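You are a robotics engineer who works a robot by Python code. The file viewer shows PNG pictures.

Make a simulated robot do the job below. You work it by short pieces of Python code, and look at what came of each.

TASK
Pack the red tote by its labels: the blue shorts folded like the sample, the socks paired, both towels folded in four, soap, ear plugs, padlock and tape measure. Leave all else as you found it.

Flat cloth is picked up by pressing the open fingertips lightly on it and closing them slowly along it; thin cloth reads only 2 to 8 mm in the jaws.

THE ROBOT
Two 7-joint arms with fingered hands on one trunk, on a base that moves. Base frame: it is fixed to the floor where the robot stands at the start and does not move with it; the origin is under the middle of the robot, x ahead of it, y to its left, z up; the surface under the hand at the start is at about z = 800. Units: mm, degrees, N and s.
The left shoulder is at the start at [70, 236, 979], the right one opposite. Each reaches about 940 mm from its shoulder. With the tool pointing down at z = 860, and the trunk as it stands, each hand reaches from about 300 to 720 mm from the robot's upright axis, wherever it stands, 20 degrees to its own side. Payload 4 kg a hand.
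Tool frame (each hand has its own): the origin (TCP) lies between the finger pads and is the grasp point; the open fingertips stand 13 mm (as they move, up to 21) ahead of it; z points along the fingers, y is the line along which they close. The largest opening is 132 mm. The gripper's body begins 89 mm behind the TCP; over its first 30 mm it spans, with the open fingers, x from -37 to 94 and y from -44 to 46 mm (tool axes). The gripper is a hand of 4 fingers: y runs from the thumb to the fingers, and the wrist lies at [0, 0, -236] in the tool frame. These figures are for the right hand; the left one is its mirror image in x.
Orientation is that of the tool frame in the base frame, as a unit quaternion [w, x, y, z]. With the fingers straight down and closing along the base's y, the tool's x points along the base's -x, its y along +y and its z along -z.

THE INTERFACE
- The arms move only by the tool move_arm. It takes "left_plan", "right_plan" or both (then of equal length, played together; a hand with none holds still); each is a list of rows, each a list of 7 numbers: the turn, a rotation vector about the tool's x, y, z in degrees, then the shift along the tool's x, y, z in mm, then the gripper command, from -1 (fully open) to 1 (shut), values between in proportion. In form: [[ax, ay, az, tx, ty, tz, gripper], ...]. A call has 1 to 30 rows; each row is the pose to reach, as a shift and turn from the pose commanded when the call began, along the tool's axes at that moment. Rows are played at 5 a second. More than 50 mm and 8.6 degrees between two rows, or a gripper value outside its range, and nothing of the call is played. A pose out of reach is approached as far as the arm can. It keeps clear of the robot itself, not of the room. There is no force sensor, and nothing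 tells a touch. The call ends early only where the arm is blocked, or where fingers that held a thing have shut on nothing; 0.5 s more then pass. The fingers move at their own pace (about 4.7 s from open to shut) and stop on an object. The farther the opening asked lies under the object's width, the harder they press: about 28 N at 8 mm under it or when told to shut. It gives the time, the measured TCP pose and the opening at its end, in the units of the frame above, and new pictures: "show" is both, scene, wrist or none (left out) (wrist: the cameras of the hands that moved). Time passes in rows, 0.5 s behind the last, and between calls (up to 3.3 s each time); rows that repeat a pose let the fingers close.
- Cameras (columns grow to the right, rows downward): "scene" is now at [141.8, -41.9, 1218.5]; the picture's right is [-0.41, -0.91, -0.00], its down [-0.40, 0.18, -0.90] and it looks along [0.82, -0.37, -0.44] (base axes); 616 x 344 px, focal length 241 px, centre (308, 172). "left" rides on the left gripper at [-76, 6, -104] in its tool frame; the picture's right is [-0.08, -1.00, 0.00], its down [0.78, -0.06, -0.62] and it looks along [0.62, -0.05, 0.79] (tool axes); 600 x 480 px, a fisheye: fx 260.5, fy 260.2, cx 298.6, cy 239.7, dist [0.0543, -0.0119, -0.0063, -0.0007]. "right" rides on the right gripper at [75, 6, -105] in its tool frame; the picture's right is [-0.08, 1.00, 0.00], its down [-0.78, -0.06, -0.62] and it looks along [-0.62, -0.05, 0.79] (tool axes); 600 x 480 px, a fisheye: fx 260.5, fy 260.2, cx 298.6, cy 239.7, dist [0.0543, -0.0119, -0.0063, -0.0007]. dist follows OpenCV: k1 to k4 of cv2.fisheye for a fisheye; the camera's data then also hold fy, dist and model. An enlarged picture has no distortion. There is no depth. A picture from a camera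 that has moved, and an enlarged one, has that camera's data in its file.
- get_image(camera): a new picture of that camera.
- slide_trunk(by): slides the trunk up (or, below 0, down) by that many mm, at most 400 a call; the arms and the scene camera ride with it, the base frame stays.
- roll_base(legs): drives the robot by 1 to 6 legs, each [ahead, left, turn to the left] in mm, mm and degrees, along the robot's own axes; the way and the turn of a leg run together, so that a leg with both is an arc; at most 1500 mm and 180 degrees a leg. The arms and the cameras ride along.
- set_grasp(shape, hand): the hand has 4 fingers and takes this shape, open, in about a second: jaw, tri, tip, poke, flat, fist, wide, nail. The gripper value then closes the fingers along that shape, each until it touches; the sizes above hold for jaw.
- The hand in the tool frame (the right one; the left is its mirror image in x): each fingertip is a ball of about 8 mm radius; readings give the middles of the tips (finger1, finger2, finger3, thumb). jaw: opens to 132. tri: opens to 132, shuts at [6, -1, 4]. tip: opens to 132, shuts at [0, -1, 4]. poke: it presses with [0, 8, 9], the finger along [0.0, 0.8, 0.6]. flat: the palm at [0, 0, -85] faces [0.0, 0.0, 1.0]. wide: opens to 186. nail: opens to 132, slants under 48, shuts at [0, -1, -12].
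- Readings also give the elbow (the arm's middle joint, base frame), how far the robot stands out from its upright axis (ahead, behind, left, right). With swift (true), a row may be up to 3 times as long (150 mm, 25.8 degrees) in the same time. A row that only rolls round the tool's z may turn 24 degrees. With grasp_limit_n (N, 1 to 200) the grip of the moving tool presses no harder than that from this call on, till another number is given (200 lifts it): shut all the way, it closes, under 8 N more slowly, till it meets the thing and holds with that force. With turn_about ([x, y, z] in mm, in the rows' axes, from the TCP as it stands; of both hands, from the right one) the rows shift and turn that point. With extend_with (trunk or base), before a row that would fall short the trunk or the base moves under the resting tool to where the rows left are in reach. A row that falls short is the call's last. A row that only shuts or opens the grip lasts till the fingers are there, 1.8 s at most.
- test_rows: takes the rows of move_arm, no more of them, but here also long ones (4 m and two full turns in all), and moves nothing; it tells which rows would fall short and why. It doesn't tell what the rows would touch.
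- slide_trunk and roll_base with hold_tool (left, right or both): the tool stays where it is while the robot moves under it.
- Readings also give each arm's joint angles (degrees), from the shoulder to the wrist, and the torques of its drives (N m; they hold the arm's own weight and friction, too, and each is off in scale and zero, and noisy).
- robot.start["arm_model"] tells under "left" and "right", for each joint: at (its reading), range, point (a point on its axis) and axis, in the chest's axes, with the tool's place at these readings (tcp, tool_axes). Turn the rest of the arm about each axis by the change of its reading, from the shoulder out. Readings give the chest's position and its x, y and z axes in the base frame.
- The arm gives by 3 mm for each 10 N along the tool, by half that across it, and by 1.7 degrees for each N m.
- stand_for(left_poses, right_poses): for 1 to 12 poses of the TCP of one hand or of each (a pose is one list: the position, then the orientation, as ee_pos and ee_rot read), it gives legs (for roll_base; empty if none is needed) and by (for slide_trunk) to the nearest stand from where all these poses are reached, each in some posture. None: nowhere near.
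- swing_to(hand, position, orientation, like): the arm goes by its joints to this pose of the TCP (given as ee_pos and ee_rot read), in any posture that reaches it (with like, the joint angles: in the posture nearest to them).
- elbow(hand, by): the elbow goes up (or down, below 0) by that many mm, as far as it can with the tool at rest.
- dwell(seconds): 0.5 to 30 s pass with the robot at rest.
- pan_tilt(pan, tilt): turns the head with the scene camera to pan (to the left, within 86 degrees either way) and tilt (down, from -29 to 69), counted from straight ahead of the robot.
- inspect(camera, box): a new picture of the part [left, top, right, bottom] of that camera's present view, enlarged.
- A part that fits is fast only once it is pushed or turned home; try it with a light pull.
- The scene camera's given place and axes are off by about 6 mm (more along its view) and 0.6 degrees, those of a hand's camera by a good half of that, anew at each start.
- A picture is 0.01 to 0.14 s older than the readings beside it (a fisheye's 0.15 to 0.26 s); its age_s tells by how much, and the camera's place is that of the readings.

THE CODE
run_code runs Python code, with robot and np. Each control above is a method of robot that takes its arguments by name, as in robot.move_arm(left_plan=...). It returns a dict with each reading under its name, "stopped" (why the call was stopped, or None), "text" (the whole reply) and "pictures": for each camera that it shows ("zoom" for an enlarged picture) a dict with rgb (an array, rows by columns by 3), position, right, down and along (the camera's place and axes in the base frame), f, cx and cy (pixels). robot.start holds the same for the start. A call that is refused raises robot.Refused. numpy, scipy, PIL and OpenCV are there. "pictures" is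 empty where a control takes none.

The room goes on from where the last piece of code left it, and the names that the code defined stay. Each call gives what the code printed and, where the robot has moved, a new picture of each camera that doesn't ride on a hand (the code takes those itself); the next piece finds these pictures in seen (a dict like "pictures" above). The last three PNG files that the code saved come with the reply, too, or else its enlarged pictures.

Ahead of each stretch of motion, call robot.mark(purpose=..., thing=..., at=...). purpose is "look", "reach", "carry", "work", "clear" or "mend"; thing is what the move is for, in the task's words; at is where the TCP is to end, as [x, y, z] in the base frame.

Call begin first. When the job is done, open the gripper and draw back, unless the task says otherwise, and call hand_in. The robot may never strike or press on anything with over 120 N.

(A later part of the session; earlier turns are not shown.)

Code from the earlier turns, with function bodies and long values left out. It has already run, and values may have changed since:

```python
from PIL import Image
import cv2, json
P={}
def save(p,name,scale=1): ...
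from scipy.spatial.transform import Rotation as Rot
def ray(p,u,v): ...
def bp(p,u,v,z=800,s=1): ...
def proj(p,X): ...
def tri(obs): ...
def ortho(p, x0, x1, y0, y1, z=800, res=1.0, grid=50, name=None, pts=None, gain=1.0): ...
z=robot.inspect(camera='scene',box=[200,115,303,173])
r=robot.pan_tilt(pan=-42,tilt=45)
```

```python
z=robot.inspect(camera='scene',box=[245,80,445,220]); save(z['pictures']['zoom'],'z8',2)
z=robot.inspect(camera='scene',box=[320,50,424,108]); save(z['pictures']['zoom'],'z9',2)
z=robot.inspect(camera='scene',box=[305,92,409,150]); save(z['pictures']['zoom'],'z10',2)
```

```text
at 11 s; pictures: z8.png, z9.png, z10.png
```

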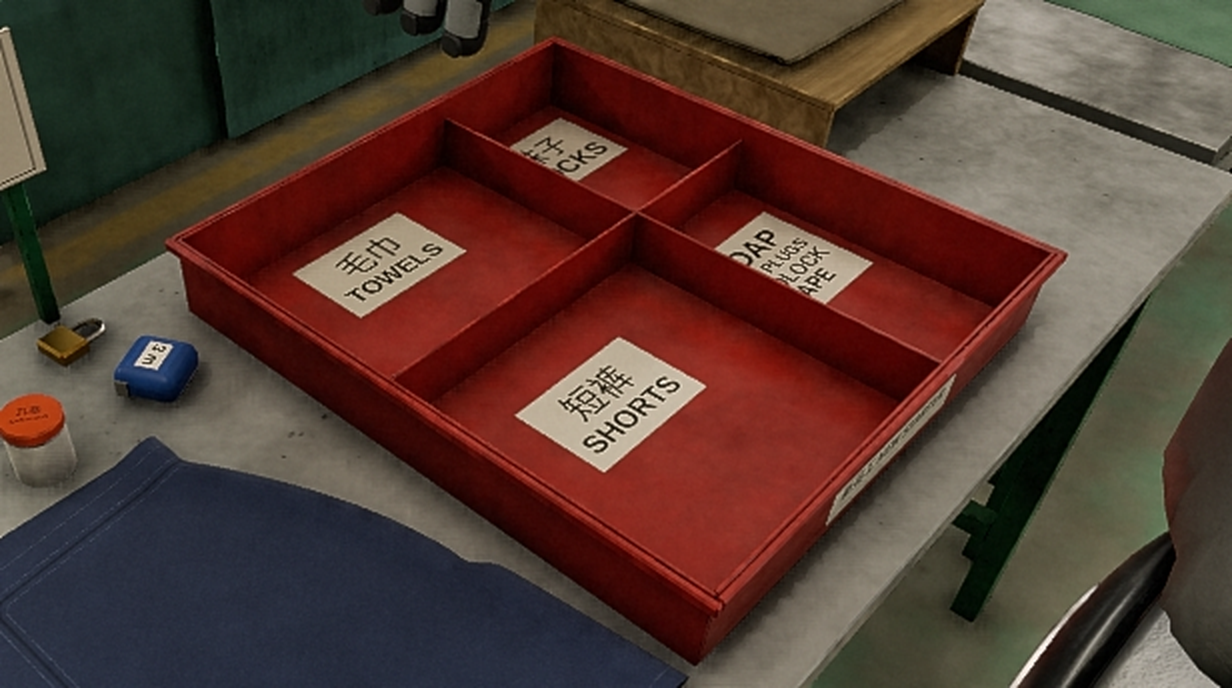

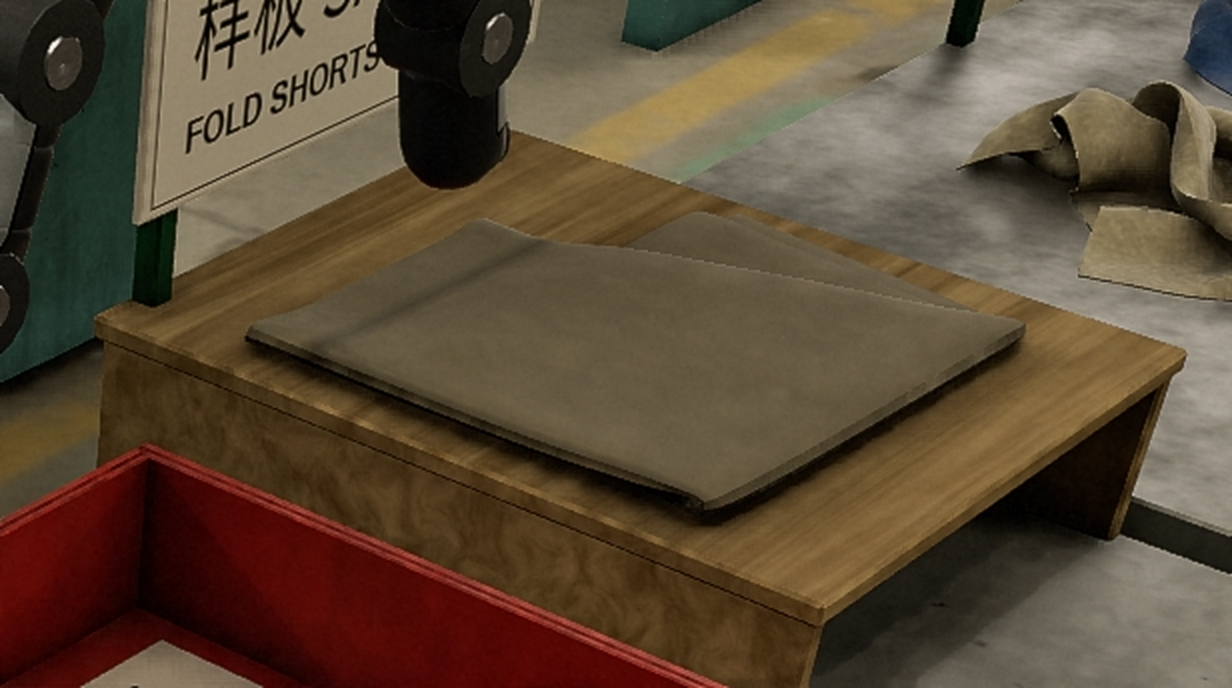

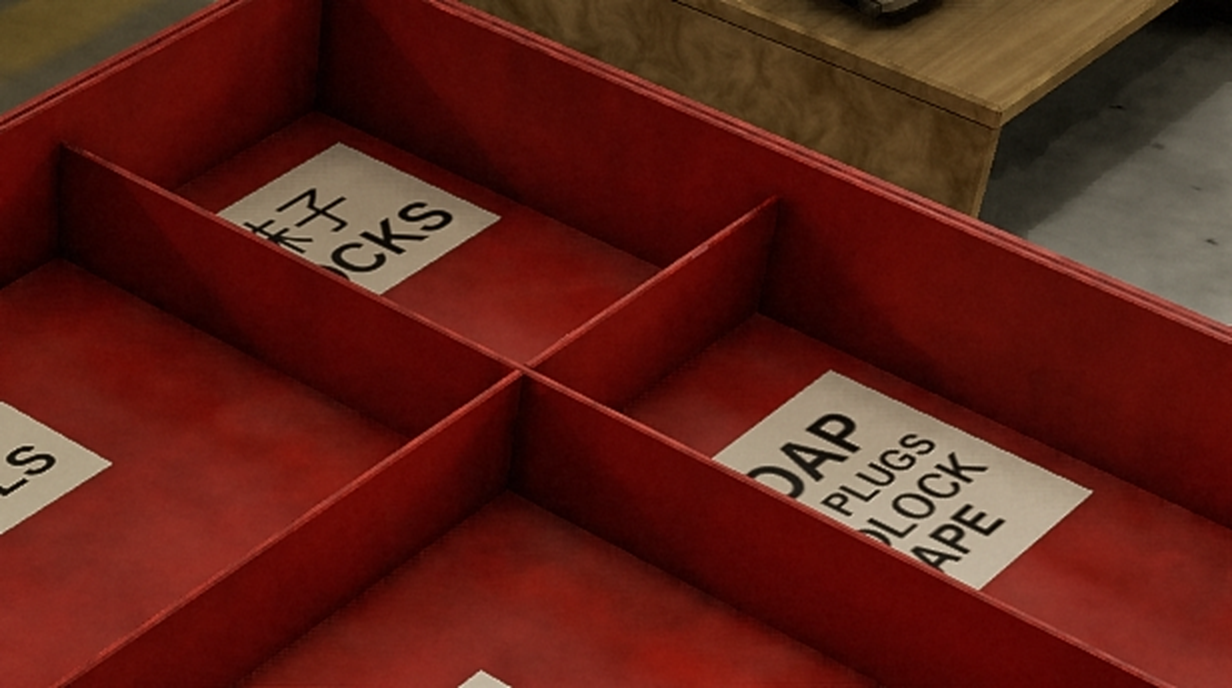

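```python
print('stand corner',tri([('z9',822,608,2),('z2',815,525,2)]))
print('stand corner',tri([('z9',1185,353,2),('z2',1118,362,2)]))
print('sample corner',tri([('z9',705,503,2),('z2',668,450,2)]))
print('sample corner',tri([('z9',1024,323,2),('z2',957,340,2)]))
print('tote rim near left',tri([('z8',722,601,2),('z1',366,314,1),('s0',958,458,2),('r0',303,145,2)]))
print('tote rim near right',tri([('z8',1067,254,2),('z1',521,156,1),('s0',1171,344,2)]))
print('tote rim far left',tri([('z8',165,243,2),('s1',359,265,2),('s0',647,283,2)]))
print('tote bottom near left',tri([('z8',697,664,2),('s1',659,408,2),('s0',936,510,2)]))
print('table corner',tri([('s3',471,247,2),('s2',585,203,2)]))
print('towel corner',tri([('z6',636,608,2),('z4',191,388,2)]))
print('towel corner',tri([('z6',1122,439,2),('z4',1095,298,2)]))
print('towel corner',tri([('z6',788,361,2),('z4',497,139,2)]))
print('spot',tri([('z6',709,444,2),('z4',355,218,2)]))
print('spot',tri([('z6',1180,544,2),('z4',1209,449,2)]))
print('crotch',tri([('s3',866,571,2),('s4',516,486,2),('s0',597,507,2),('s1',346,520,2)]))
ortho('z9',600,1150,-1600,-1000,z=920,res=0.6,name='o_sample',gain=1.4)
ortho('z8',300,1100,-1200,-400,z=803,res=0.8,name='o_tote')
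ortho('z7g',650,1050,450,900,z=825,res=0.5,name='o_green',gain=1.3)
```

```text
stand corner (array([  682.9, -1137.9,   911.6]), [1.1, 1.1])
stand corner (array([  704.8, -1474.5,   917.5]), [0.6, 0.6])
sample corner (array([  757.2, -1147. ,   929.5]), [0.2, 0.2])
sample corner (array([  763.6, -1417.8,   930. ]), [0.8, 0.8])
tote rim near left (array([ 352.4, -524. ,  899.6]), [9.3, 4.0, 4.8, 7.7])
tote rim near right (array([  398.1, -1102.4,   890. ]), [0.6, 2.5, 2.0])
tote rim far left (array([ 961.3, -484.5,  899. ]), [0.6, 3.5, 3.7])
tote bottom near left (array([ 366.6, -548.1,  802.2]), [0.6, 1.7, 1.1])
table corner (array([954.5, 851.4, 813.3]), [3.0, 3.0])
towel corner (array([644.9, 432. , 809. ]), [2.4, 2.4])
towel corner (array([935.5, 193.3, 808.5]), [0.1, 0.1])
towel corner (array([908.2, 453.1, 812.1]), [1.7, 1.7])
spot (array([804.3, 464.3, 808.1]), [1.0, 1.0])
spot (array([857.1, 126.8, 802.4]), [0.6, 0.6])
crotch (array([ 525.4, -193.5,  807.9]), [11.3, 9.4, 2.4, 4.1])
at 11 s; pictures: o_sample.png, o_tote.png, o_green.png
```

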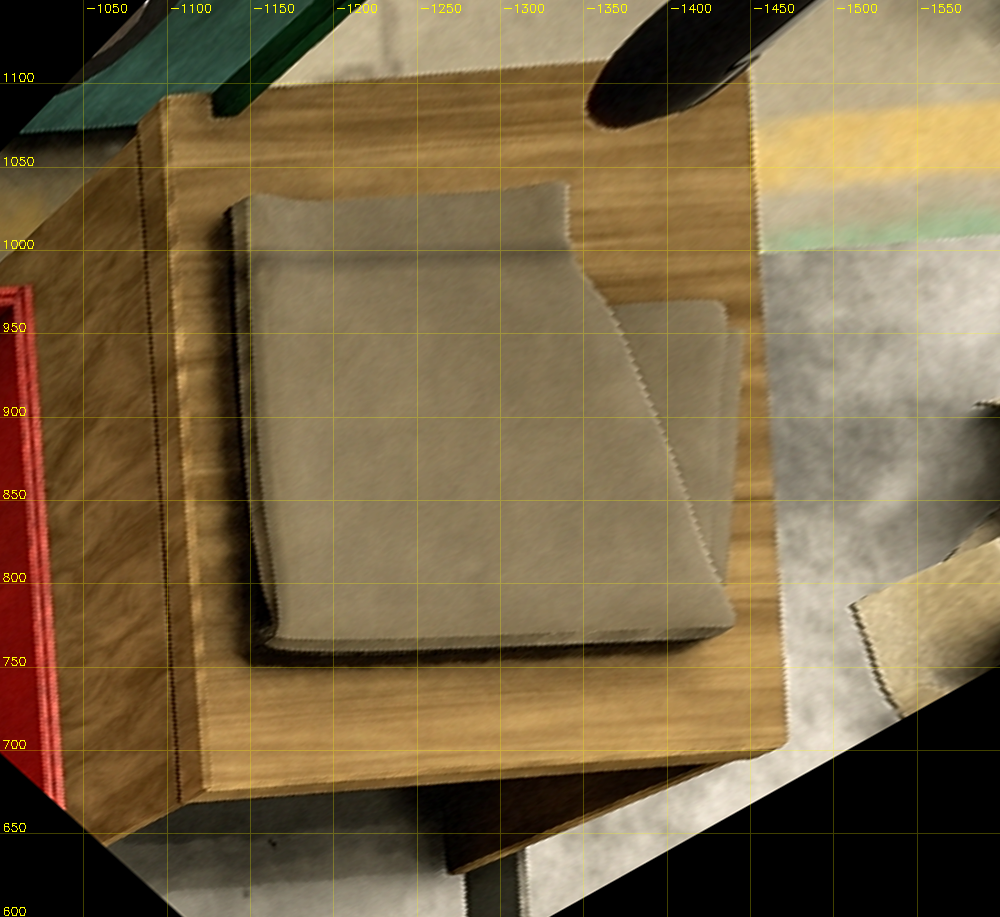

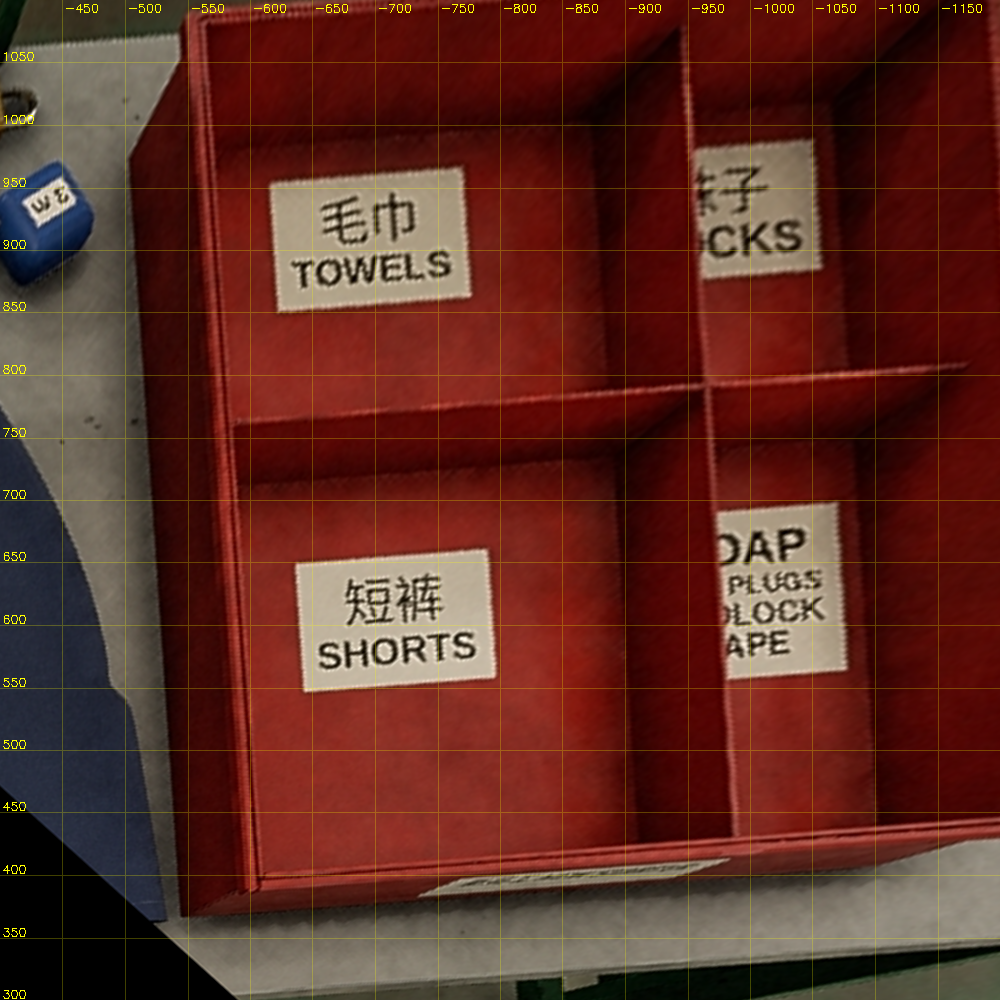

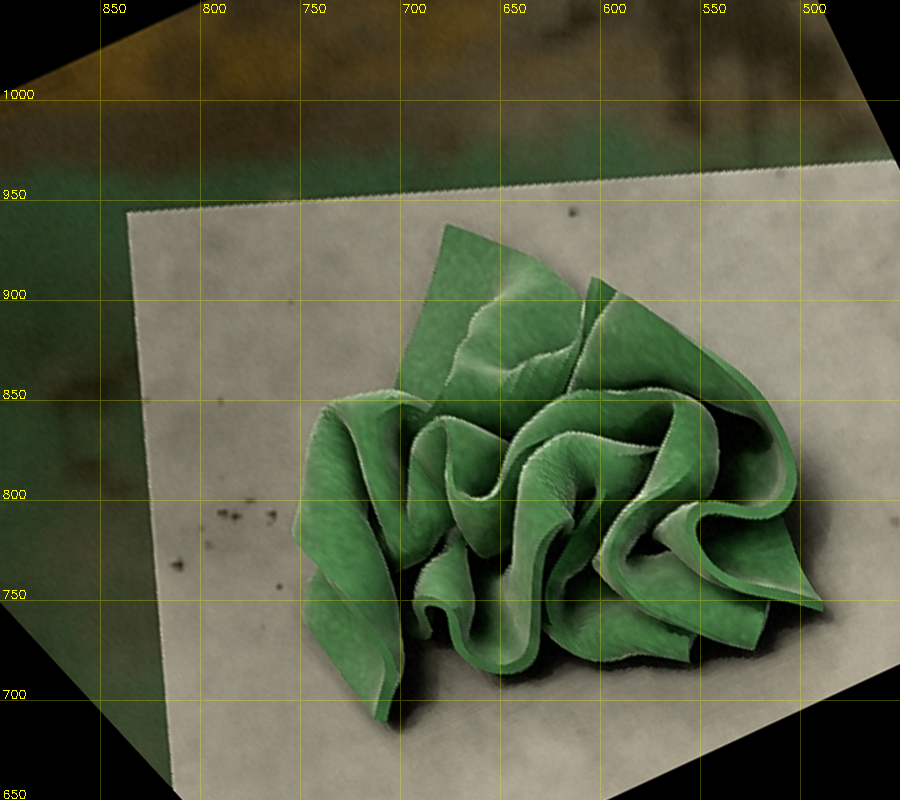

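```python
z=robot.inspect(camera='scene',box=[395,20,535,105]); save(z['pictures']['zoom'],'z11',2)
r=robot.get_image(camera='left'); save(r['pictures']['left'],'l1',2)
r=robot.get_image(camera='right'); save(r['pictures']['right'],'r1',2)
```

```text
at 11 s; pictures: z11.png, l1.png, r1.png
```

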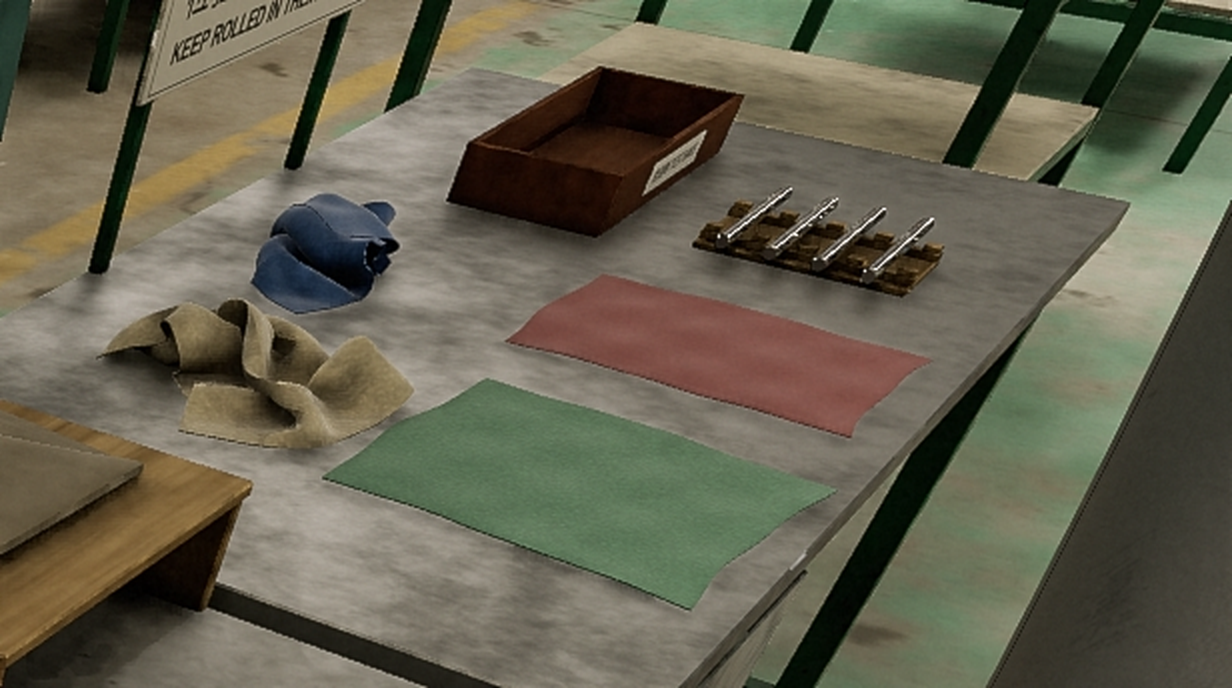

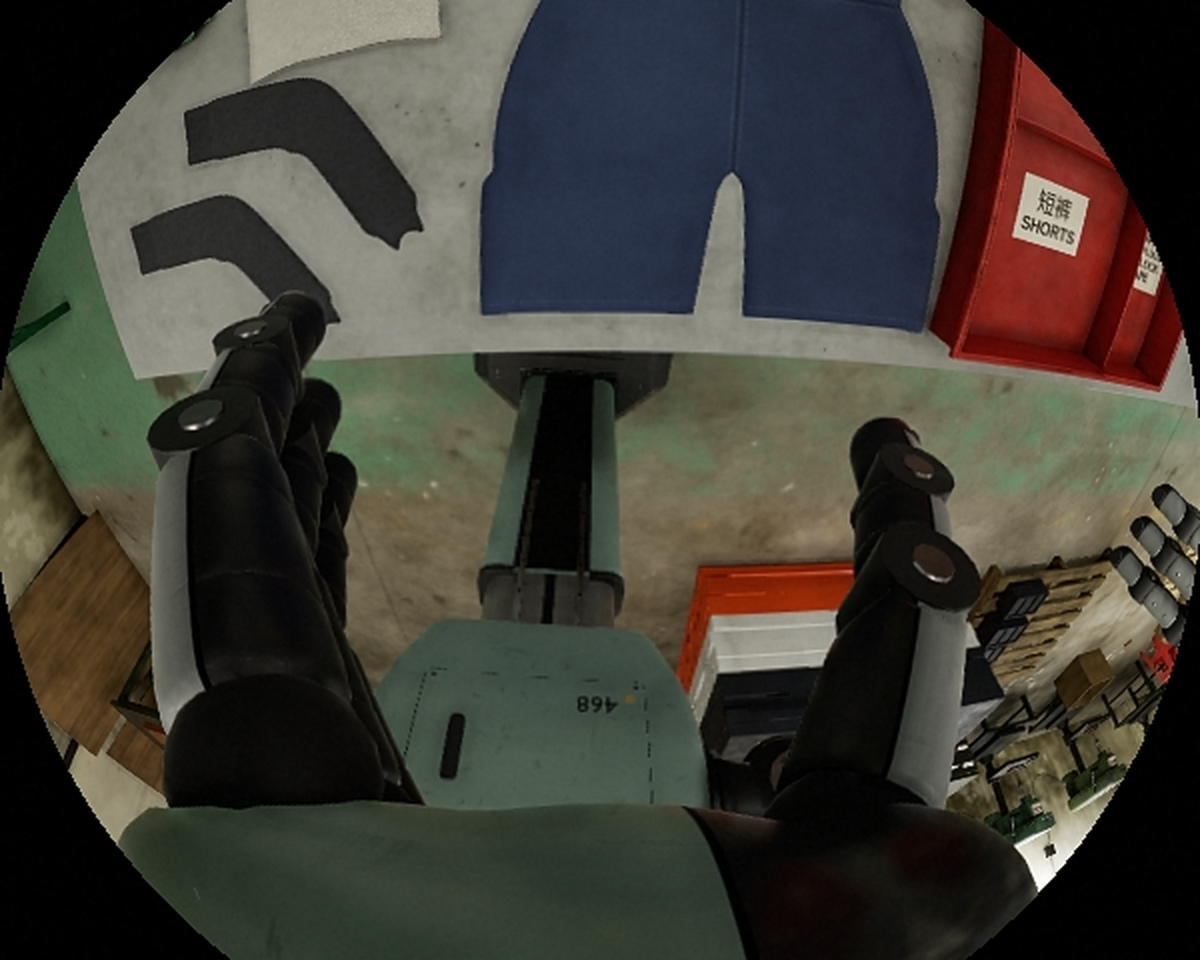

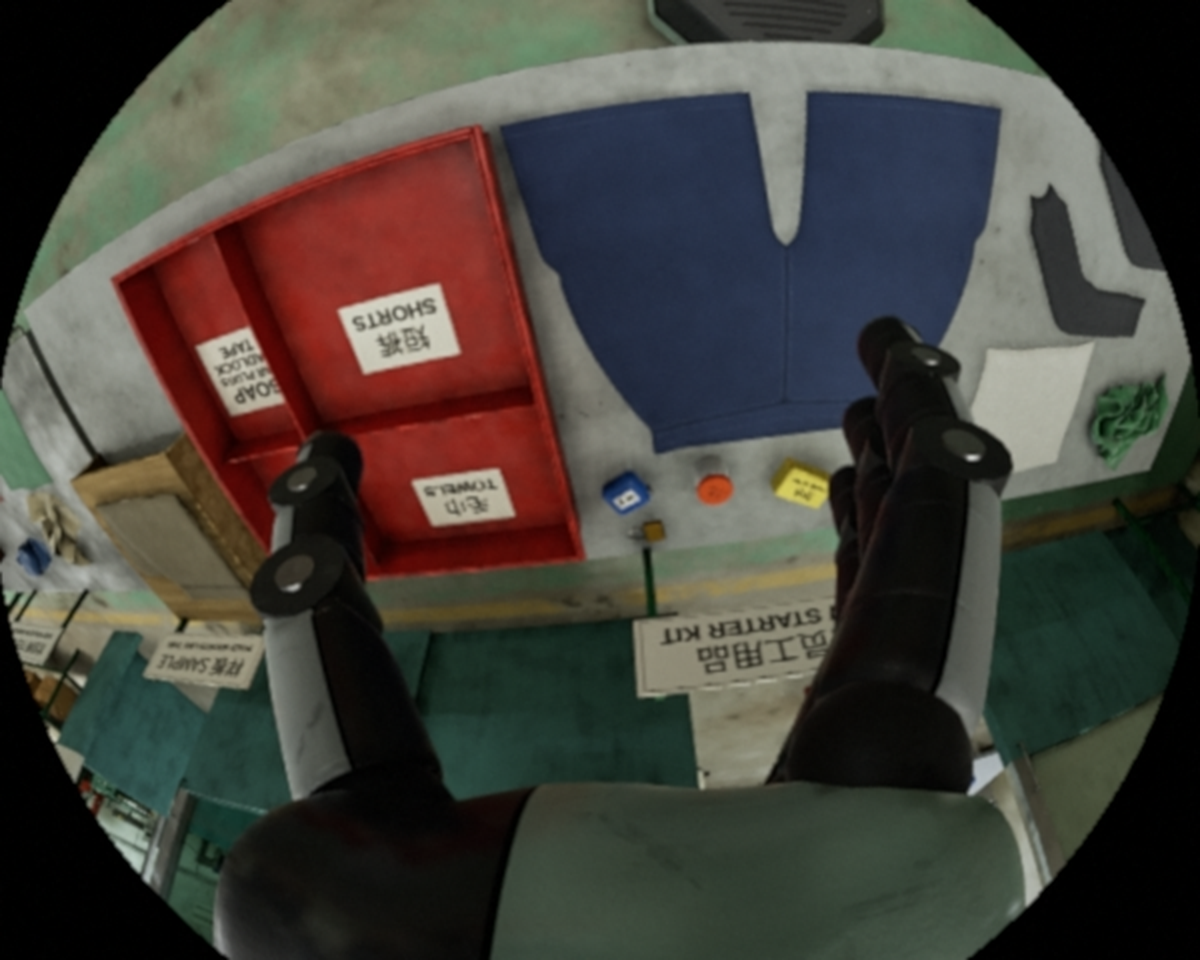

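```python
import time
AM=robot.start['arm_model']
def fk(h,q,full=False):
    m=AM[h]; R=np.eye(3); t=np.zeros(3); pts=[]; axs=[]
    for i in range(7):
        a=np.array(m['axis'][i]); a=a/np.linalg.norm(a); p=np.array(m['point'][i])
        pts.append(R@p+t); axs.append(R@a)
        th=np.radians(q[i]-m['at'][i]); K=np.array([[0,-a[2],a[1]],[a[2],0,-a[0]],[-a[1],a[0],0]])
        Ri=np.eye(3)+np.sin(th)*K+(1-np.cos(th))*K@K
        t=t+R@(p-Ri@p); R=R@Ri
    pos=R@np.array(m['tcp'])+t; Rt=R@np.array(m['tool_axes']).T
    return (pos,Rt,np.array(pts),np.array(axs)) if full else (pos,Rt)
def ik(h,pos,Rt,q0,iters=80,margin=3):
    q=np.array(q0,float); rg=np.array(AM[h]['range'])
    for it in range(iters):
        p,R,pts,axs=fk(h,q,True)
        e=np.r_[pos-p,200*Rot.from_matrix(Rt@R.T).as_rotvec()]
        if np.linalg.norm(e)<0.3: break
        J=np.vstack([np.cross(axs,p-pts).T,200*axs.T])
        free=np.ones(7,bool)
        for _ in range(3):
            Jf=J*free
            dq=np.degrees(Jf.T@np.linalg.solve(Jf@Jf.T+100*np.eye(6),e))
            hit=((q<=rg[:,0]+margin+1e-6)&(dq<0))|((q>=rg[:,1]-margin-1e-6)&(dq>0))
            if not hit.any(): break
            free&=~hit
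        dq*=min(1,15/max(1e-9,np.abs(dq).max()))
        q=np.clip(q+dq,rg[:,0]+margin,rg[:,1]-margin)
    return q,np.linalg.norm(e)
for h in ('left','right'):
    print(fk(h,AM[h]['at'])[0])
    p,R,pts,axs=fk(h,[0,0,0,2,0,0,0],True); print(h,p,'\n',np.round(R,2),'\n',pts,'\n',np.round(axs,2))
# body
print('base corner',tri([('l1',474,354,2),('r1',884,25,2)]))
for nm,(u,v) in dict(colL=(523,378),colR=(610,380)).items(): print(nm,bp('l1',u,v,z=300,s=2))
for x in (100,150,200):
    for (u,v) in [(440,620),(640,632),(376,690),(700,720)]:
        o,d=ray(P['l0'],u/2,v/2); print(x,o+d*(x-o[0])/d[0],end='  ')
    print()
ortho('l1',200,900,-700,800,z=804,res=1.2,name='o_l1')
ortho('r1',200,1100,-1200,300,z=804,res=1.2,name='o_r1')
ortho('s3',200,1100,-600,900,z=804,res=1.2,name='o_s3')
```

```text
[479.1 -28.   40.2]
left [  90.7  235.5 -942.9] 
 [[ 0.  1.  0.]
 [ 1.  0. -0.]
 [-0.  0. -1.]] 
 [[  67.3  163.8    0.2]
 [  67.3  237.     0.1]
 [  67.6  236.8 -104.2]
 [  99.6  236.3 -347.2]
 [  78.8  235.9 -628.4]
 [  81.8  235.8 -706.8]
 [  83.8  235.7 -761.8]] 
 [[ 0. -1.  0.]
 [ 1. -0.  0.]
 [-0.  0.  1.]
 [-0. -1.  0.]
 [ 1. -0.  0.]
 [-0. -1.  0.]
 [-0.  0.  1.]]
[ 433.6 -410.7   11.9]
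right [  90.7 -235.6 -942.3] 
 [[ 0.  1.  0.]
 [ 1. -0. -0.]
 [-0.  0. -1.]] 
 [[  67.3 -160.7    0.7]
 [  67.3 -234.     0.8]
 [  67.6 -234.2 -103.4]
 [  99.7 -234.6 -346.5]
 [  78.9 -235.1 -627.7]
 [  81.9 -235.2 -706.1]
 [  84.  -235.3 -761.1]] 
 [[ 0. -1.  0.]
 [-1.  0. -0.]
 [ 0. -0. -1.]
 [-0. -1.  0.]
 [-1.  0. -0.]
 [-0. -1.  0.]
 [ 0. -0. -1.]]
base corner (array([100.3, 194.5, 383.7]), [40.9, 40.9])
colL [-35.8 117.6 300. ]
colR [-26.6 -99.9 300. ]
100 [100.  110.7 788. ]  100 [ 100.  -106.   787.8]  100 [100.  158.  881.8]  100 [ 100.  -159.   893.1]  
150 [150.  96. 824.]  150 [150.  -97.1 823.8]  150 [150.  138.1 907.6]  150 [ 150.  -144.4  917.7]  
200 [200.   81.3 860. ]  200 [200.  -88.3 859.8]  200 [200.  118.3 933.4]  200 [ 200.  -129.8  942.3]
at 11 s; pictures: o_l1.png, o_r1.png, o_s3.png
```

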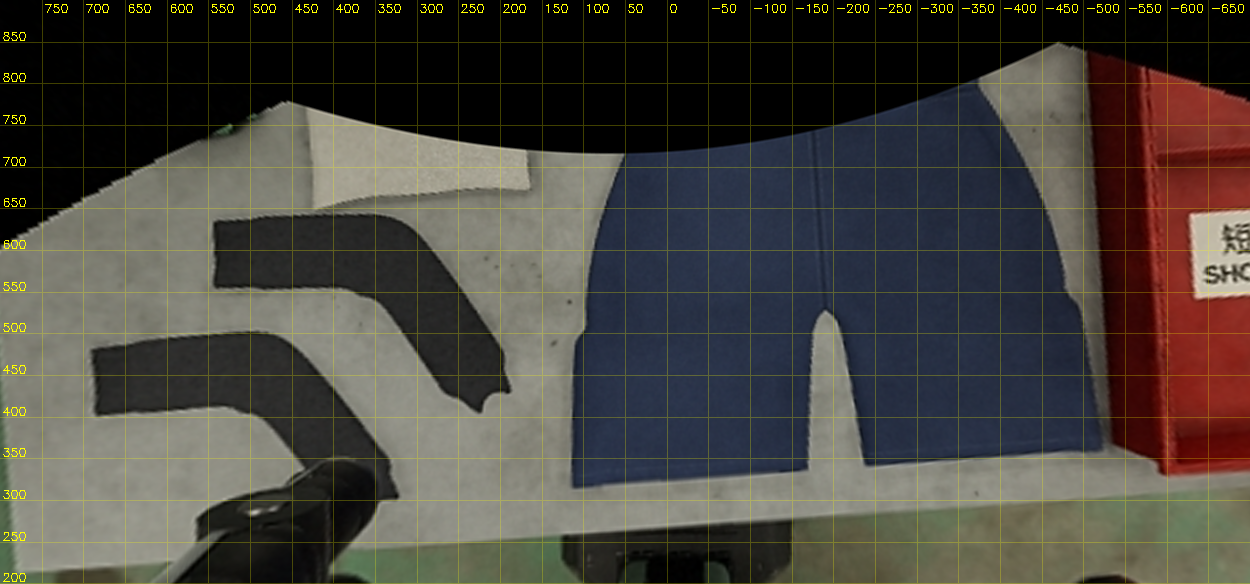

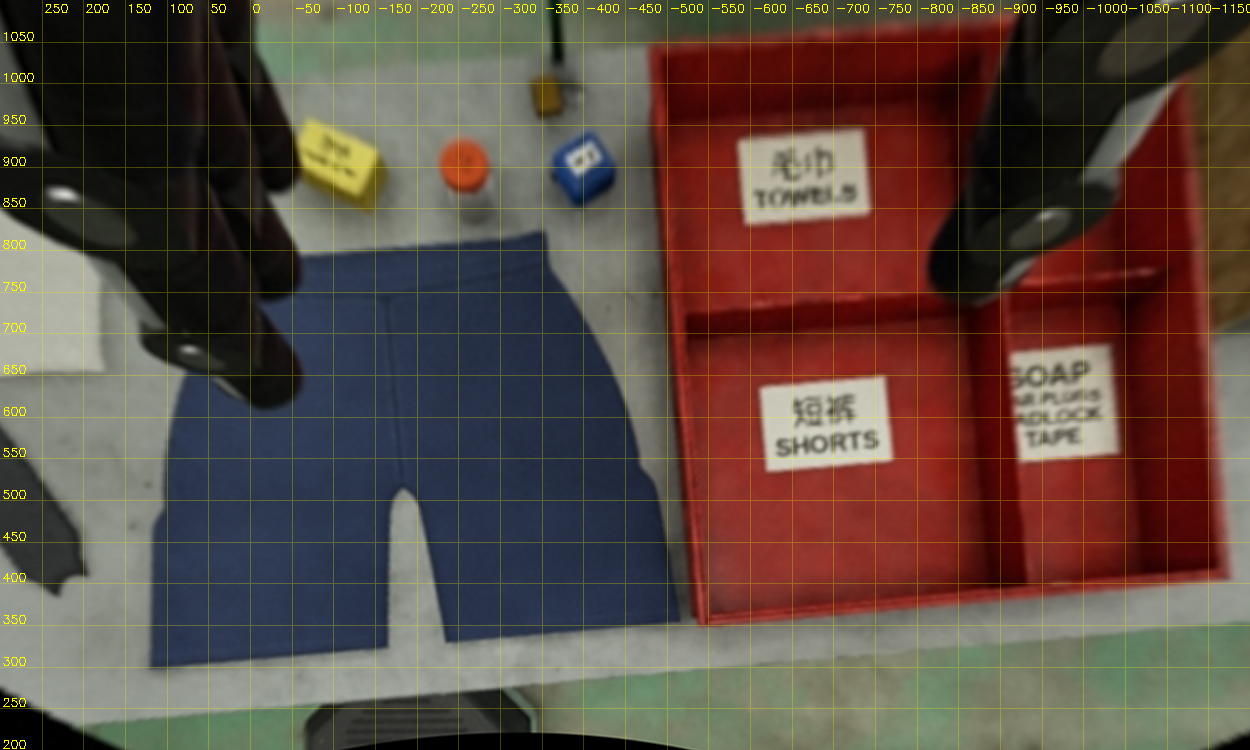

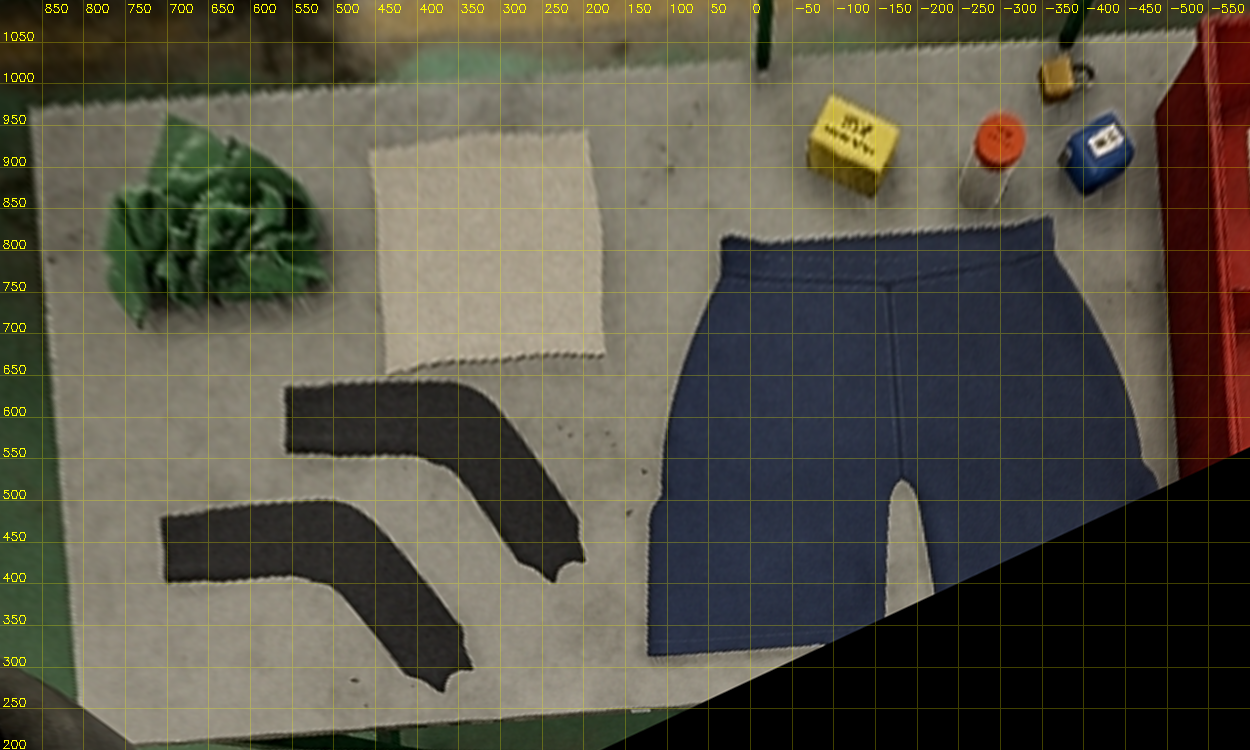

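```python
from scipy.optimize import least_squares
LM={'crotch':(525,-183,806),'hemLo':(314,118,805),'hemLi':(334,-167,805),'hemRi':(340,-237,805),'hemRo':(360,-520,805),
    'wL':(815,32,812),'wR':(838,-360,812),'tw1':(650,433,805),'tw2':(675,175,805),'tw3':(938,195,805),'tw4':(918,455,805),
    'sock1a':(635,555,805),'sock1b':(557,555,805),'sock1toe':(403,233,805),'sock1toe2':(428,197,805),'sock2toe':(272,368,805),
    'lab1':(645,-622,803),'lab2':(655,-772,803),'lab3':(552,-780,803),'lab4':(542,-628,803),
    'lab5':(945,-600,803),'lab6':(956,-755,803),'lab7':(855,-760,803),'lab8':(843,-607,803),'stain':(535,125,801)}
def patch(p,c,half,res=1.0):
    if isinstance(p,str): p=P[p]
    d=np.arange(-half,half+res/2,res); X,Y=np.meshgrid(c[0]-d,c[1]-d,indexing='ij')
    u,v=proj(p,np.stack([X,Y,np.full_like(X,c[2])],-1)); H,W=p['rgb'].shape[:2]
    ok=(u.min()>0)&(v.min()>0)&(u.max()<W-1)&(v.max()<H-1)
    return cv2.remap(np.asarray(p['rgb']).astype(np.uint8),u.astype(np.float32),v.astype(np.float32),cv2.INTER_CUBIC),ok
views=['s0','s1','s2','s3','s4','z8','z5','z4','z6','l0','l1','r0','r1']
rows=[]
for v in views:
    row=[]
    for k,c in LM.items():
        im,ok=patch(v,c,35,1.25); im=im.copy()
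        row.append(im)
    rows.append(np.hstack(row))
Image.fromarray(np.vstack(rows)).save('lm.png'); print(np.vstack(rows).shape)
```

```text
(741, 1425, 3)
at 11 s; pictures: lm.png
```

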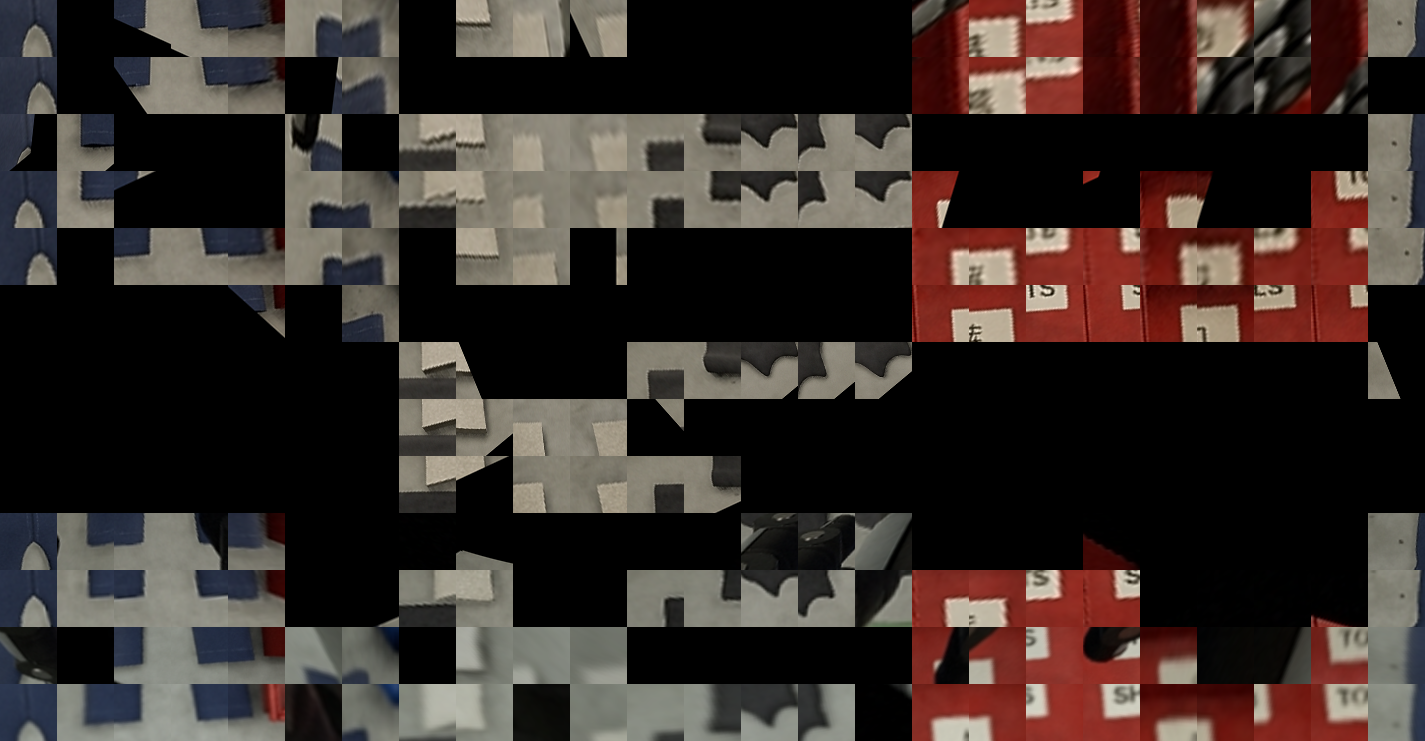

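```python
def match(ref,v,c,half=22,search=28):
    a,ok=patch(ref,c,half,1.0)
    if not ok: return None
    b,ok2=patch(v,c,half+search,1.0)
    a=cv2.GaussianBlur(a,(0,0),1.5); b=cv2.GaussianBlur(b,(0,0),1.5)
    m=cv2.matchTemplate(b,a,cv2.TM_CCOEFF_NORMED); i,j=np.unravel_index(m.argmax(),m.shape)
    if i in(0,m.shape[0]-1) or j in (0,m.shape[1]-1): return None
    di=0.5*(m[i-1,j]-m[i+1,j])/(m[i-1,j]-2*m[i,j]+m[i+1,j]); dj=0.5*(m[i,j-1]-m[i,j+1])/(m[i,j-1]-2*m[i,j]+m[i,j+1])
    q=np.array([c[0]-(i+di-search),c[1]-(j+dj-search),c[2]])
    if not patch(v,q,half*0.7,1.0)[1]: return None
    return q,m.max()
REF={k:'s3' for k in LM}
REF.update(hemLi='l1',hemRi='l1',hemRo='l1',hemLo='l1',crotch='l1',**{'lab%d'%i:'z8' for i in range(1,9)})
OBS=[]
for k,c in LM.items():
    OBS.append((k,REF[k],np.array(proj(REF[k],np.array(c,float))).ravel()))
    s=k+': '
    for v in views:
        if v==REF[k]: continue
        m=match(REF[k],v,c)
        if m and m[1]>0.9:
            OBS.append((k,v,np.array(proj(v,m[0])).ravel())); s+='%s(%.0f,%.0f) '%(v,*(m[0]-c)[:2])
    print(s)
# parent camera frames
par={'z8':'s4','z5':'s2','z4':'s2','z6':'s3'}
def camof(v): return {'s':'scene','z':'scene','l':'left','r':'right'}[v[0]]
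def corr(p,parent,x):
    Rp=np.array([parent['right'],parent['down'],parent['along']]).T
    Rw=Rot.from_rotvec(Rp@np.radians(x[3:6])).as_matrix()
    q=dict(p); q['position']=np.array(p['position'])+Rp@x[:3]
    for a in('right','down','along'): q[a]=Rw@np.array(p[a])
    return q
keys=list(LM)
def unpack(x): return {c:x[6*i:6*i+6] for i,c in enumerate(('scene','left','right'))},x[18:].reshape(-1,3)
def res(x):
    C,X=unpack(x); out=[]
    PP={v:corr(P[v],P[par.get(v,v)],C[camof(v)]) for v in views}
    for k,v,uv in OBS:
        u=np.array(proj(PP[v],X[keys.index(k)])).ravel(); sc=P[v]['f']/250
        out+=list((u-uv)/(sc*(0.6 if camof(v)=='scene' else 1.0)))
    out+=list(C['scene']/[4,4,8,.5,.5,.5])+list(C['left']/[4,4,5,.5,.5,.5])+list(C['right']/[4,4,5,.5,.5,.5])
    out+=list((X[:,2]-np.array([LM[k][2] for k in keys]))/15)
    return np.array(out)
x0=np.r_[np.zeros(18),np.array([LM[k] for k in keys],float).ravel()]
sol=least_squares(res,x0,loss='soft_l1')
CC,X=unpack(sol.x)
for c in CC: print(c,np.round(CC[c],2).tolist())
for k,x in zip(keys,X): print(k,x)
print(np.sqrt(np.mean(res(sol.x)[:2*len(OBS)]**2)),np.sqrt(np.mean(res(x0)[:2*len(OBS)]**2)))
```

```text
crotch: s0(2,-2) s1(1,-7) s3(-4,9) s4(1,-7) l0(-4,1) r1(-14,5) 
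hemLo: s2(-11,10) s3(-4,9) l0(-7,1) r1(-18,5) 
hemLi: s4(-0,-7) l0(-5,0) r0(-15,-1) r1(-14,2) 
hemRi: s0(-4,-3) s1(-3,-8) s4(0,-8) l0(-5,1) r0(-14,1) r1(-13,2) 
hemRo: s0(-3,-7) s1(-1,-15) s4(2,-11) l0(-7,-2) r0(-8,4) r1(-8,6) 
wL: s0(18,-7) s4(3,-15) r0(-12,7) 
wR: s0(15,-12) s1(15,-18) s4(7,-17) z8(5,-17) r0(-13,1) r1(-14,1) 
tw1: s2(-1,8) z5(-2,27) z4(-2,27) z6(-0,-3) l1(1,-15) r1(-23,1) 
tw2: s0(8,-4) s2(-0,2) s4(2,-15) l1(-2,-8) r0(-18,7) r1(-21,3) 
tw3: s2(6,2) s4(-1,-14) z6(-2,-0) r0(-18,11) 
tw4: s0(12,-2) s2(7,6) z4(3,2) z6(-2,-3) r0(-19,15) 
sock1a: s2(-1,8) z5(-1,6) z6(-1,-1) l1(1,-14) r1(-25,-1) 
sock1b: s2(-0,9) z5(-5,7) z6(-4,-1) l1(-1,-14) r1(-24,2) 
sock1toe: s2(-5,1) z5(-7,-1) l1(4,-11) r1(-17,-5) 
sock1toe2: s2(-4,0) z5(-6,-1) l1(4,-11) r1(-17,-5) 
sock2toe: s2(-5,2) 
lab1: s3(-6,18) s4(3,0) l1(-5,8) r1(-13,24) 
lab2: s0(8,-7) s1(12,-15) s4(3,-1) l1(-6,9) r0(-11,24) 
lab3: s0(4,-4) s1(8,-14) s4(1,-0) l1(-5,9) r0(-10,24) r1(-11,26) 
lab4: s4(1,0) l1(-5,8) r1(-12,23) 
lab5: s3(-7,17) s4(5,0) 
lab6: s0(17,-8) s4(4,-2) 
lab7: s4(2,-0) 
lab8: s3(-7,17) s4(1,1) r0(-16,26) 
stain: s0(6,-5) s2(-2,1) s4(3,-15) l0(-1,-6) l1(2,-9) r0(-15,7) r1(-16,1) 
scene [5.34, 6.62, -2.02, -0.59, -0.29, -0.27]
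left [0.2, 3.99, 8.35, -0.71, 0.08, -0.54]
right [-0.5, -1.69, -1.99, 0.01, -0.53, 0.16]
crotch [ 510.3 -181.5  803.7]
hemLo [296.2 116.9 806.8]
hemLi [ 318.5 -167.8  803.3]
hemRi [ 324.7 -237.3  803.4]
hemRo [ 347.3 -518.9  803.5]
wL [794.   25.3 815.7]
wR [ 826.6 -363.   808.6]
tw1 [628.6 423.5 806.5]
tw2 [654.1 166.1 808.1]
tw3 [909.9 187.2 808.2]
tw4 [888.9 439.6 807.1]
sock1a [613.9 541.2 804.3]
sock1b [535.  540.2 806. ]
sock1toe [388.5 222.1 803.6]
sock1toe2 [413.6 186.1 804.2]
sock2toe [259.1 356.7 802.3]
lab1 [ 626.8 -602.9  806.1]
lab2 [ 636.2 -748.3  807.3]
lab3 [ 535.9 -758.1  806.3]
lab4 [ 525.5 -609.9  805.3]
lab5 [ 920.2 -578.3  805.4]
lab6 [ 929.6 -728.4  806.3]
lab7 [ 833.5 -736.8  803. ]
lab8 [ 818.7 -585.5  806.5]
stain [519.7 116.7 802.4]
0.8890897703750104 3.927324440216496
at 11 s; pictures: none, as the robot has not moved
```

```python
for k,p in P.items():
    if p.get('model')!='fisheye' and not p.get('fixed'):
        p=dict(p); p['cx']-=.5; p['cy']-=.5; p['fixed']=True; P[k]=p
RAW=dict(P)
sol=least_squares(res,x0,loss='soft_l1')
CC,X=unpack(sol.x)
for c in CC: print(c,np.round(CC[c],2).tolist())
for k,x in zip(keys,X): print(k,x)
print(np.sqrt(np.mean(res(sol.x)[:2*len(OBS)]**2)))
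Cov=np.linalg.inv(sol.jac.T@sol.jac); print(np.round(np.sqrt(np.diag(Cov))[:24],2).tolist())
def qR(q): return Rot.from_quat([q[1],q[2],q[3],q[0]]).as_matrix()
def Rq(R):
    q=Rot.from_matrix(R).as_quat(); return [float(q[3]),float(q[0]),float(q[1]),float(q[2])]
def tips(r,h): return np.array(r[h+'_ee_pos'])+np.array(r[h+'_fingertips'])@qR(r[h+'_ee_rot']).T
ims=[]
for v,pv in (('s0','s0'),('z1','s1'),('s2','s2'),('l0','l0'),('r0','r0')):
    p=corr(P[v],P[pv],CC[camof(v)]); im=cv2.resize(P[v]['rgb'].astype(np.uint8),None,fx=4,fy=4,interpolation=cv2.INTER_CUBIC)
    im=np.clip(im*1.8,0,255).astype(np.uint8)
    for h in('left','right'):
        for t in tips(robot.start,h):
            for pp,col in ((p,(0,255,0)),(P[v],(255,0,0))):
                u,w=proj(pp,t); rad=8*p['f']/np.linalg.norm(t-p['position'])*4
                if abs(u)<2000: cv2.circle(im,(int((u+.5)*4),int((w+.5)*4)),int(rad),col,1)
    ims.append(im)
out=np.vstack([np.hstack([ims[0][700:950,520:1120],ims[0][620:870,1400:1900]]),np.hstack([ims[1][1000:1250,300:900],ims[1][700:950,800:1300]]),np.hstack([ims[3][550:1050,450:800],ims[3][700:1200,1600:1900],ims[4][700:1200,550:750],ims[4][580:1080,1620:1870]])])
Image.fromarray(out).save('chk.png')
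```

```text
scene [4.45, 5.88, -2.18, -0.55, -0.35, -0.29]
left [-0.08, 4.25, 8.25, -0.71, 0.09, -0.57]
right [-0.1, -1.59, -1.98, 0.02, -0.51, 0.15]
crotch [ 510.1 -181.   804. ]
hemLo [296.  117.3 807.2]
hemLi [ 318.5 -167.5  803.6]
hemRi [ 324.8 -237.   803.9]
hemRo [ 347.4 -518.4  803.8]
wL [793.4  25.6 815.9]
wR [ 826.6 -362.5  808.4]
tw1 [628.3 423.6 806.7]
tw2 [653.7 166.4 808.3]
tw3 [909.6 187.8 808.3]
tw4 [888.7 440.4 807.1]
sock1a [613.4 541.8 804.6]
sock1b [534.6 540.7 806.3]
sock1toe [388.1 222.5 803.9]
sock1toe2 [413.3 186.6 804.5]
sock2toe [258.6 356.3 803.2]
lab1 [ 627.2 -602.2  806. ]
lab2 [ 636.6 -748.2  806.9]
lab3 [ 536.1 -757.8  806.1]
lab4 [ 525.7 -609.2  805.8]
lab5 [ 920.4 -577.6  805.2]
lab6 [ 930.5 -728.9  805.4]
lab7 [ 833.8 -736.4  803. ]
lab8 [ 819.2 -585.   806.2]
stain [519.4 117.  802.7]
0.9190600805169159
[1.34, 2.53, 1.18, 0.1, 0.11, 0.11, 1.81, 2.24, 2.51, 0.2, 0.15, 0.15, 2.07, 2.05, 1.84, 0.15, 0.16, 0.13, 1.61, 1.46, 2.56, 1.19, 1.39, 3.0]
at 11 s; pictures: chk.png
```

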